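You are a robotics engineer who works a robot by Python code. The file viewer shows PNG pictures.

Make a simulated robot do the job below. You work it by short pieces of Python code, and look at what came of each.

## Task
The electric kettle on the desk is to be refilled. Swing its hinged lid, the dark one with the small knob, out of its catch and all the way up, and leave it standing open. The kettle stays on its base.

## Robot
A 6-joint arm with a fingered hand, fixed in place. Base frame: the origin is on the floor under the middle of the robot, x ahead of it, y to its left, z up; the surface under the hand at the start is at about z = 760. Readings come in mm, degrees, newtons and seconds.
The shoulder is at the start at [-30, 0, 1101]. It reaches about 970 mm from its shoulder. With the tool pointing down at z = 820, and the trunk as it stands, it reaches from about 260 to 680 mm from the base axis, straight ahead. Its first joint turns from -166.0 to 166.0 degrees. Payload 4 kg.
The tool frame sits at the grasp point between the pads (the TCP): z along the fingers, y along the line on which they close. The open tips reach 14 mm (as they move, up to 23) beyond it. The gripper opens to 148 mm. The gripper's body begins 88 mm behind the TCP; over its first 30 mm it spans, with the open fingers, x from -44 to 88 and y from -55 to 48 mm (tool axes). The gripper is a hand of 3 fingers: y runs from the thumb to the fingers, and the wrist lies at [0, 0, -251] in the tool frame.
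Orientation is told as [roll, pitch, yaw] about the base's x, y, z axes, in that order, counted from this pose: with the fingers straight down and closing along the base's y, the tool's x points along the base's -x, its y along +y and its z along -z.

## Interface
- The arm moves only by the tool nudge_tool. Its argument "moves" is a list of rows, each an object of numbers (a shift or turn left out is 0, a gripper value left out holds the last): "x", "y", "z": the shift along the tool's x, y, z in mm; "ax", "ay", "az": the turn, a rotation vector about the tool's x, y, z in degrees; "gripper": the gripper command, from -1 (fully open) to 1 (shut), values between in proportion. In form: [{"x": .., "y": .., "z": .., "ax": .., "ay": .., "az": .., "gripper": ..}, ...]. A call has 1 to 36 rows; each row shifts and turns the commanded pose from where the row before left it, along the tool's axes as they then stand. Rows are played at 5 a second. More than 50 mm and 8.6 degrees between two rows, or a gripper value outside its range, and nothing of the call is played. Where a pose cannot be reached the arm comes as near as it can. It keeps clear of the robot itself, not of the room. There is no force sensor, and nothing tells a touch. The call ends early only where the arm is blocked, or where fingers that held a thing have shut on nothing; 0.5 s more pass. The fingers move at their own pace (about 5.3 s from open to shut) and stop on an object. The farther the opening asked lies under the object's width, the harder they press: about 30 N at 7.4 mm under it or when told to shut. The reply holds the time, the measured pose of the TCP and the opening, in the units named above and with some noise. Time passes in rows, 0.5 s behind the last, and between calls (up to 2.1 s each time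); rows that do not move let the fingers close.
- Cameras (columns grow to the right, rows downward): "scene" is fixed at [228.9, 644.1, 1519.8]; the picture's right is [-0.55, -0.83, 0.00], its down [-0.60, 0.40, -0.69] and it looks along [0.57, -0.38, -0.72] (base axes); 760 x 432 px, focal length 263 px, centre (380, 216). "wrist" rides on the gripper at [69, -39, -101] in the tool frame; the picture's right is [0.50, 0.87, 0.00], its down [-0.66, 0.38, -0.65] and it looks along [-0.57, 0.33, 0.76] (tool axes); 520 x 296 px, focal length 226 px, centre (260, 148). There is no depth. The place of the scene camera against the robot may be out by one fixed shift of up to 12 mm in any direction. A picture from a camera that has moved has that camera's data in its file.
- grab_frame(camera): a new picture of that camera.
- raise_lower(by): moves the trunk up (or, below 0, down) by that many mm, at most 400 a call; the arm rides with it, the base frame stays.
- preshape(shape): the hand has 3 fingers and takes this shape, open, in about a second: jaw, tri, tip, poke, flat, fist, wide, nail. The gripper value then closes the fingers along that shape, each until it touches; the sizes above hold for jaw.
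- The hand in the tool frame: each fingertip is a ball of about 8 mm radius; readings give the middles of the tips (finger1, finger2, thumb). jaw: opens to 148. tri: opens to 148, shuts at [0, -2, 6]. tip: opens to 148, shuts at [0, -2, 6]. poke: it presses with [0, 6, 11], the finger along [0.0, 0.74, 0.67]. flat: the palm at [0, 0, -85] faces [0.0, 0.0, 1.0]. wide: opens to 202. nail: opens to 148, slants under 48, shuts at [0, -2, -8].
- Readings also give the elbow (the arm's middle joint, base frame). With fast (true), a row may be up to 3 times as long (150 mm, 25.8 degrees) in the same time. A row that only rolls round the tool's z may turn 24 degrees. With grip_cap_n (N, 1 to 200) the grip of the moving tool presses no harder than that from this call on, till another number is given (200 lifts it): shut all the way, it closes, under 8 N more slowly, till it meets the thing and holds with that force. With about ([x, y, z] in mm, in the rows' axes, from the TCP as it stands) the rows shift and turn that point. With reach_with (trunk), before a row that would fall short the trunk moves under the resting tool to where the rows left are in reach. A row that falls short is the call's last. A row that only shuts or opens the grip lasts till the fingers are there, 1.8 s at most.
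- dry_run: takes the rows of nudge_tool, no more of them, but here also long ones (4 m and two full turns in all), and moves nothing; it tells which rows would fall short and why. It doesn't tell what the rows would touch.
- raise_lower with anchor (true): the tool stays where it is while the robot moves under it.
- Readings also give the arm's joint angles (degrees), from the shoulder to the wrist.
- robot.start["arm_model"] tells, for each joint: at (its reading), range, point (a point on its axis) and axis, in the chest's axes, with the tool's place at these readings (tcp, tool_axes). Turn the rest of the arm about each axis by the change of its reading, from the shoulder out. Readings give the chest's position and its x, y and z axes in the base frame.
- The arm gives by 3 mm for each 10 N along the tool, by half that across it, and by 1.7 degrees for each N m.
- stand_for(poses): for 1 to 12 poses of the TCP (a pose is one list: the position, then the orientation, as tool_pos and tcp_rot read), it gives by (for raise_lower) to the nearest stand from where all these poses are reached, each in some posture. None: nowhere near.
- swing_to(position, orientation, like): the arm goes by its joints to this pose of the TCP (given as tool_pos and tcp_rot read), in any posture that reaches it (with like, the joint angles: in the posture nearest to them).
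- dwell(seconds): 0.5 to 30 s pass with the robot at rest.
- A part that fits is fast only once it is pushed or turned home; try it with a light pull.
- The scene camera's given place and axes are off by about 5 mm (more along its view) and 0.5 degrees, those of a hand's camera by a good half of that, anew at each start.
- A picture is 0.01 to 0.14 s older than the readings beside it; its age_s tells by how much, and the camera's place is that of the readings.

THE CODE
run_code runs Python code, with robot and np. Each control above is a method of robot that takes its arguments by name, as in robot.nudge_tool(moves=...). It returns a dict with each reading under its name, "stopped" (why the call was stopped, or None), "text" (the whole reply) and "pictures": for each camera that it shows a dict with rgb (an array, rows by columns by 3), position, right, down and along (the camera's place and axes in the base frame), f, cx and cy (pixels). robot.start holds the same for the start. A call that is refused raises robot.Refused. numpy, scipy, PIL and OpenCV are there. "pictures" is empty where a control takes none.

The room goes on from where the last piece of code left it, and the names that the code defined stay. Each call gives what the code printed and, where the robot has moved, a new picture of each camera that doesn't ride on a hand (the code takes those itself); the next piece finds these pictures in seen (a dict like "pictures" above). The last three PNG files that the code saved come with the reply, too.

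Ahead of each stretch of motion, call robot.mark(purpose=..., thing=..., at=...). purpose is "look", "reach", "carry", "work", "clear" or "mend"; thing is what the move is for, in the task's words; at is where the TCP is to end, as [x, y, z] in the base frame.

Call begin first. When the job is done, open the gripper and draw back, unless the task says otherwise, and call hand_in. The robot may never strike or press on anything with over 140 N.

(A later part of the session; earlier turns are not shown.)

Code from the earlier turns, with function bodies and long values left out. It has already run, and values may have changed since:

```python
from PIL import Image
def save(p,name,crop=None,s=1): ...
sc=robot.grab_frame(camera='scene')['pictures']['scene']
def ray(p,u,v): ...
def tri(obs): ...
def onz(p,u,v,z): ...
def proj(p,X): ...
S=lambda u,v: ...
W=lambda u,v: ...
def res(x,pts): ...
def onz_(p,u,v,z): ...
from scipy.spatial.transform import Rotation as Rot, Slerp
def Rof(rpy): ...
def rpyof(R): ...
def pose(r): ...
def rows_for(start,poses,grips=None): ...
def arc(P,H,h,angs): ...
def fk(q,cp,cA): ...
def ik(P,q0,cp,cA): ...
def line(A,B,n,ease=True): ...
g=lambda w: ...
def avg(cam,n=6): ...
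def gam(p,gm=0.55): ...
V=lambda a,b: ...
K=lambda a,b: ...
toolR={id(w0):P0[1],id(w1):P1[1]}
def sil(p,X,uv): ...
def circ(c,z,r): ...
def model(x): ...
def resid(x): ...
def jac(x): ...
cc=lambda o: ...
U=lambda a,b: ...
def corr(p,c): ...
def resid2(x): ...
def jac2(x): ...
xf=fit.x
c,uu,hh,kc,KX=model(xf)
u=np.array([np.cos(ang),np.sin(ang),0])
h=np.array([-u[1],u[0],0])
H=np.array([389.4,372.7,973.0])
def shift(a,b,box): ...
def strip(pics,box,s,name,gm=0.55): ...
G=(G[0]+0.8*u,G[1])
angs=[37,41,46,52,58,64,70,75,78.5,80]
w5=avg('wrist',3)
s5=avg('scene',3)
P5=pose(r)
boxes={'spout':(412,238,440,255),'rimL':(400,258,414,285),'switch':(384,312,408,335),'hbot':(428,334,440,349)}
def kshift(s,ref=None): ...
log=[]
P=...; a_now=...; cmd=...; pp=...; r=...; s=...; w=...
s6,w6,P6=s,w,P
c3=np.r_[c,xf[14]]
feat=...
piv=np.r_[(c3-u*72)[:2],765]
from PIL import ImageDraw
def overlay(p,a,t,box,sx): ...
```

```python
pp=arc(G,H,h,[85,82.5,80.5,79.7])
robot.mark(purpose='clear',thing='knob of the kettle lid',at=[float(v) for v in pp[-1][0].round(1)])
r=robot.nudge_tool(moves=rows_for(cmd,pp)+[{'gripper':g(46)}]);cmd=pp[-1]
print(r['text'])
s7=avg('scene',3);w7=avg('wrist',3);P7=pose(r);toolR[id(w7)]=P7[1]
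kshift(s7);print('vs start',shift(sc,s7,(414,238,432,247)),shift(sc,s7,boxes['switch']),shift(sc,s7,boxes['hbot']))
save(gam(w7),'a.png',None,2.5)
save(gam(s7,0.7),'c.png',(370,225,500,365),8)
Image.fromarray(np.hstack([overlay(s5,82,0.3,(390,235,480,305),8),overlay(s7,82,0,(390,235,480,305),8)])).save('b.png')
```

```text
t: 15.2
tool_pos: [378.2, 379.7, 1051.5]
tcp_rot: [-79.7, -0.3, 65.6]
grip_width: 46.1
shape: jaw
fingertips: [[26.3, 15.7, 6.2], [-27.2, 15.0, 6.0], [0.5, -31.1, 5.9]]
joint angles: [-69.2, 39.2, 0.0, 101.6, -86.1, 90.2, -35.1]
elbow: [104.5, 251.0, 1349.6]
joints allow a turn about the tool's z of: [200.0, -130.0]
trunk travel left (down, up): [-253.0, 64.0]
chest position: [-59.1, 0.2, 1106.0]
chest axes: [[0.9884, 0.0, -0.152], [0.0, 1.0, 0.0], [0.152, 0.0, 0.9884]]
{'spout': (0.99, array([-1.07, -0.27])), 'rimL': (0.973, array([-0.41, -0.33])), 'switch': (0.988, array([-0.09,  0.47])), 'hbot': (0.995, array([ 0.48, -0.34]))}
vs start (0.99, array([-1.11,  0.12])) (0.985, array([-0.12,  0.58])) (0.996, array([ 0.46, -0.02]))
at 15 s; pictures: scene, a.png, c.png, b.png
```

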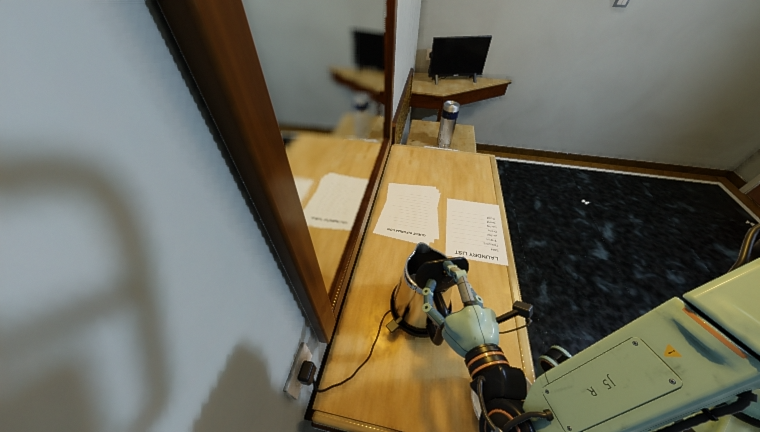

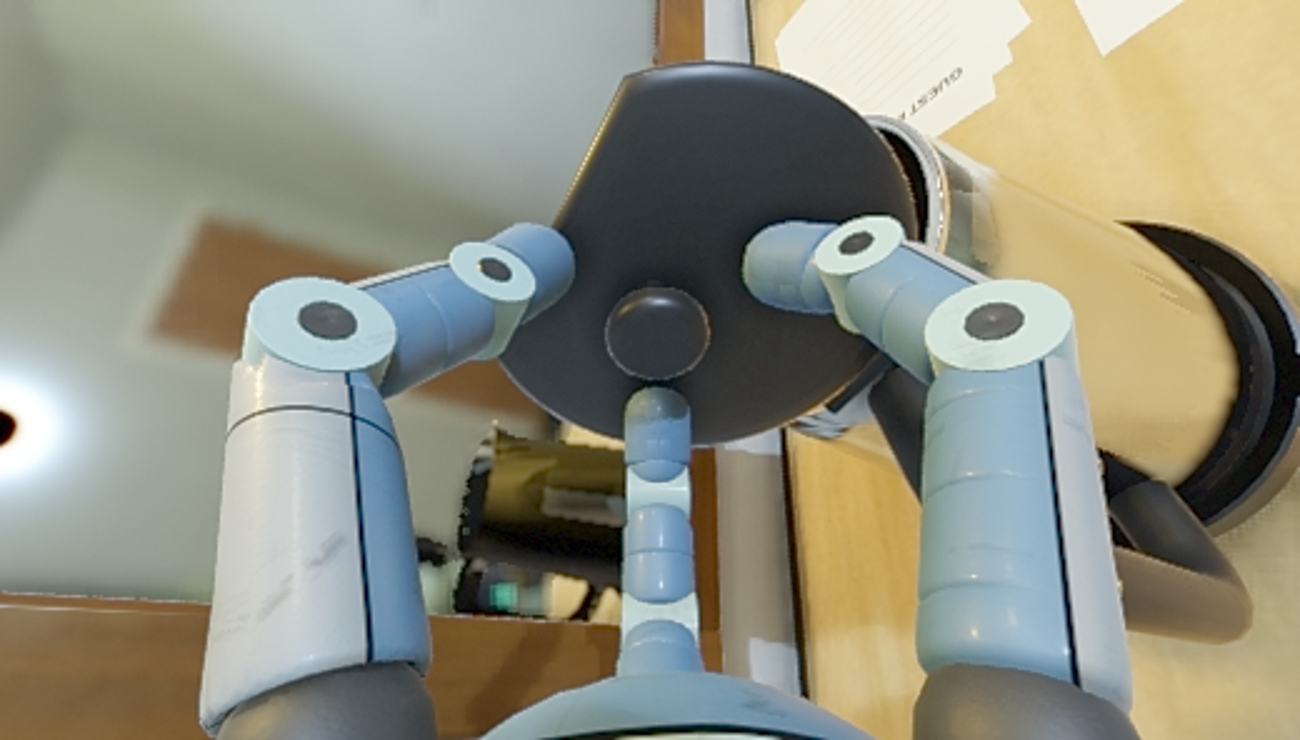

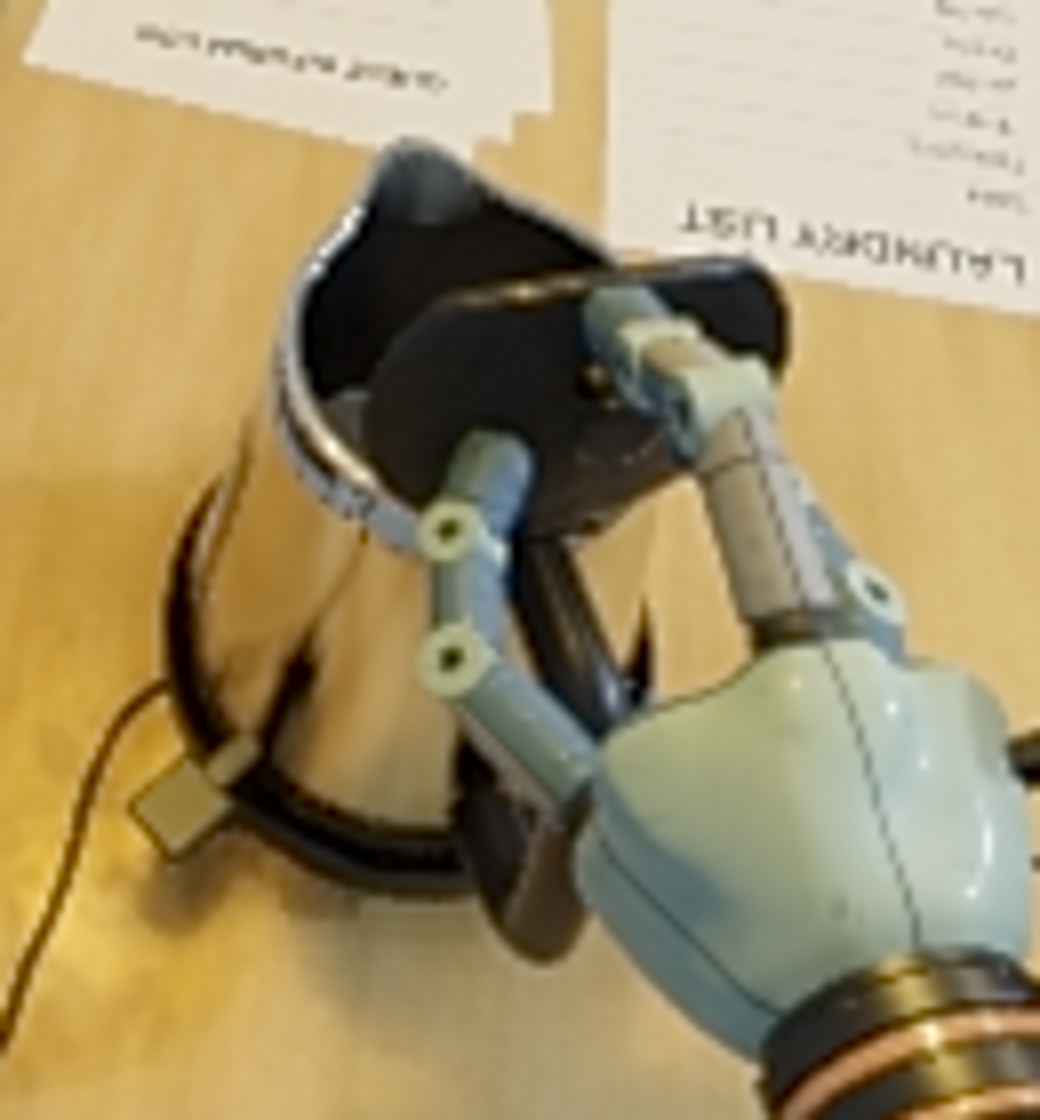

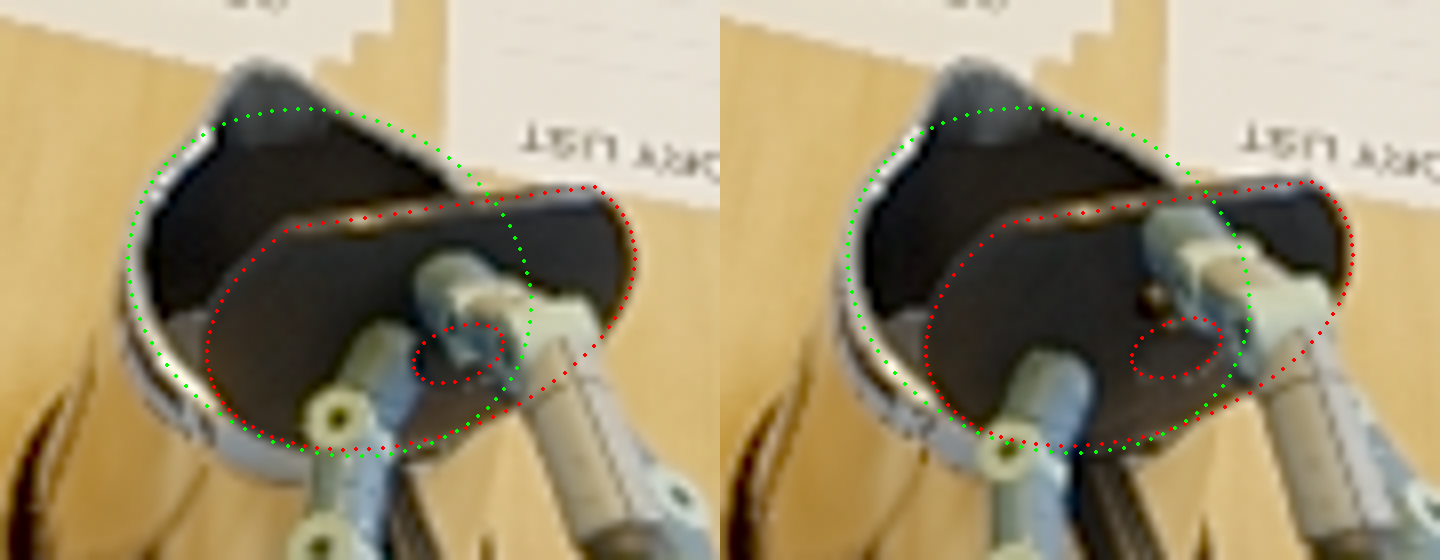

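```python
ts=[.05,.16,.32,.52,.72,.88,.97,1]
pp=[(cmd[0]-cmd[1][:,2]*120*t+np.array([0,0,50])*t*t,cmd[1]) for t in ts]
rows=rows_for(cmd,pp,[g(v) for v in (54,66,80,94,108,122,136,148)])
d=robot.dry_run(moves=rows);print(d['text'])
if 'would fall short: row' not in d['text']:
    robot.mark(purpose='clear',thing='kettle lid',at=[float(v) for v in pp[-1][0].round(1)])
    r=robot.nudge_tool(moves=rows);cmd=pp[-1];print(r['text'])
    s8=avg('scene',3);w8=avg('wrist',3);P8=pose(r);toolR[id(w8)]=P8[1]
    kshift(s8,s7);print('lid edge',shift(s7,s8,(422,256,441,268)),shift(s7,s8,(456,254,472,267)))
    save(gam(w8,.7),'a.png',None,2.5)
    save(gam(s8,0.7),'c.png',(370,225,500,365),8)
```

```text
would fall short: row 7, 8 (row 7: the arm would meet the robot's body; short by 14.0 mm and 0.0 degrees; the last pose is in reach with the trunk moved by 50.0 mm; with reach_with the robot looks for a place from which the rows are in reach)
fingertips at the last pose, as now bent (base frame): [[262.0, 401.0, 1106.0], [285.0, 450.0, 1106.0], [281.0, 422.0, 1151.0]]
at 15 s; pictures: scene
```

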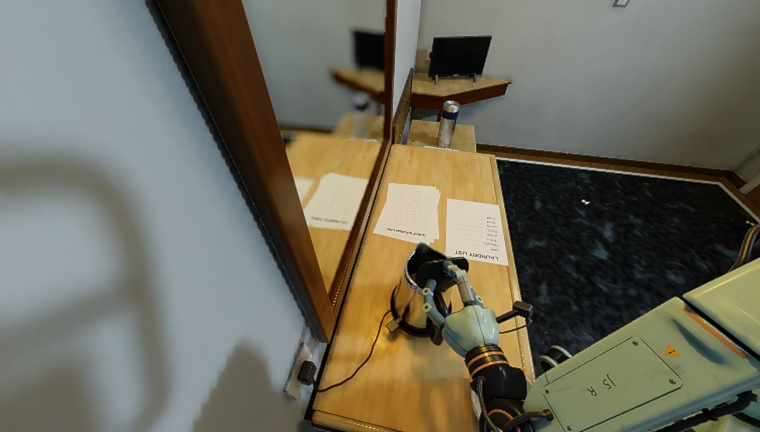

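```python
pp=[(cmd[0]-cmd[1][:,2]*105*t+np.array([0,0,45])*t*t,Rot.from_rotvec(h*np.radians(28*t*t)).as_matrix()@cmd[1]) for t in ts]
rows=rows_for(cmd,pp,[g(v) for v in (54,66,80,94,108,122,136,148)])
d=robot.dry_run(moves=rows);print(d['text'])
if 'would fall short: row' not in d['text']:
    robot.mark(purpose='clear',thing='kettle lid',at=[float(v) for v in pp[-1][0].round(1)])
    r=robot.nudge_tool(moves=rows);cmd=pp[-1];print(r['text'])
    s8=avg('scene',3);w8=avg('wrist',3);P8=pose(r);toolR[id(w8)]=P8[1]
    kshift(s8,s7);print('lid edge',shift(s7,s8,(422,256,441,268)),shift(s7,s8,(456,254,472,267)))
    save(gam(w8,.7),'a.png',None,2.5)
    save(gam(s8,0.7),'c.png',(370,225,500,365),8)
```

```text
every row is in reach
fingertips at the last pose, as now bent (base frame): [[268.0, 398.0, 1099.0], [291.0, 448.0, 1099.0], [305.0, 411.0, 1135.0]]
t: 17.2
tool_pos: [282.4, 420.7, 1113.7]
tcp_rot: [-51.6, -0.2, 65.3]
grip_width: 146.7
shape: jaw
fingertips: [[72.4, 41.1, 6.0], [-71.9, 40.8, 6.2], [-0.9, -80.9, 6.3]]
joint angles: [-78.0, 25.3, 0.0, 93.9, -58.8, 83.5, -55.4]
elbow: [56.5, 190.3, 1413.1]
joints allow a turn about the tool's z of: [220.0, -110.0]
trunk travel left (down, up): [-253.0, 64.0]
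chest position: [-59.1, 0.3, 1106.0]
chest axes: [[0.9884, 0.0, -0.152], [0.0, 1.0, -0.0001], [0.152, 0.0001, 0.9884]]
{'spout': (1.0, array([ 0.01, -0.  ])), 'rimL': (1.0, array([-0.01, -0.01])), 'switch': (1.0, array([ 0.  , -0.01])), 'hbot': (0.851, array([ 1.26, -1.91]))}
lid edge (0.995, array([0.11, 0.05])) (0.933, array([-0.06, -0.01]))
at 17 s; pictures: scene, a.png, c.png
```

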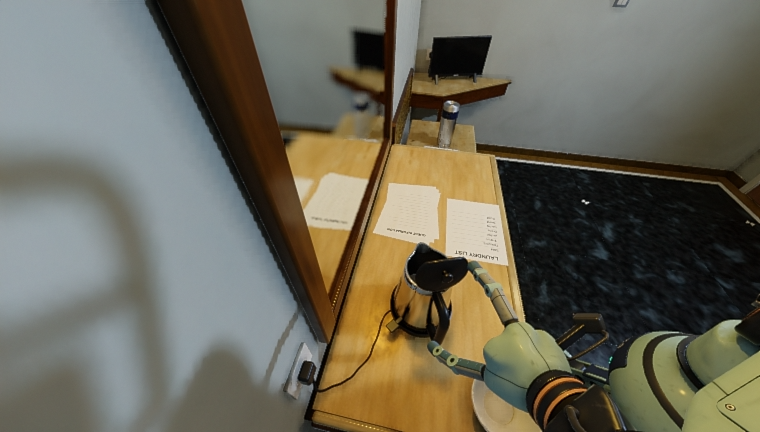

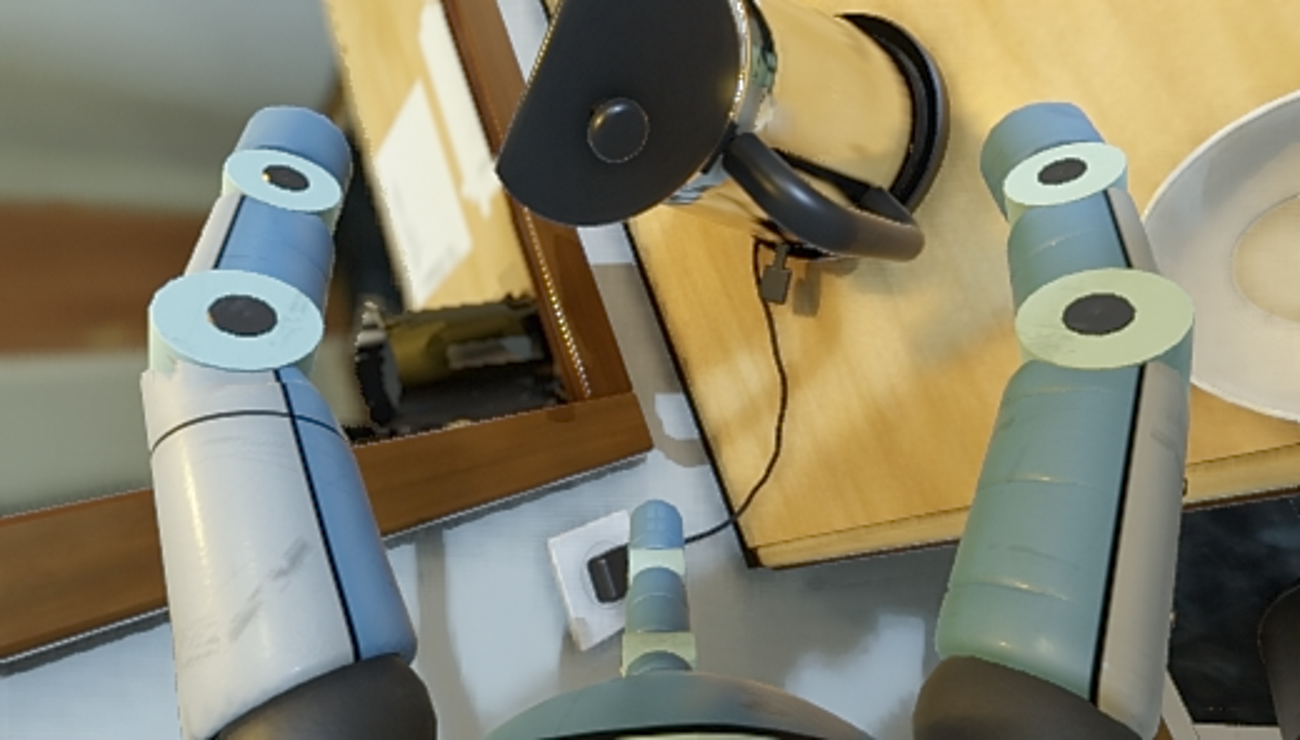

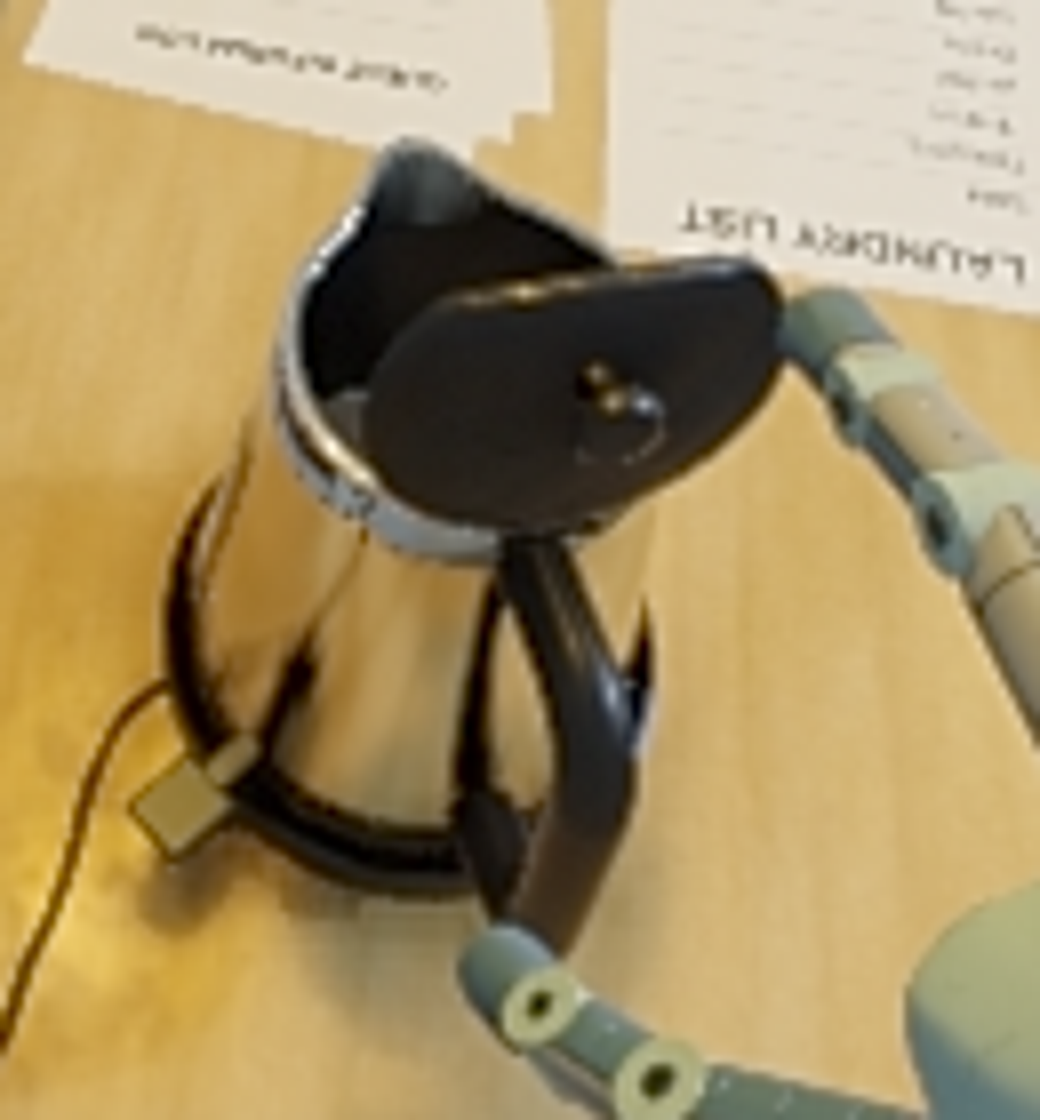

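Request:
hand_in()

```text
Handed in.
```

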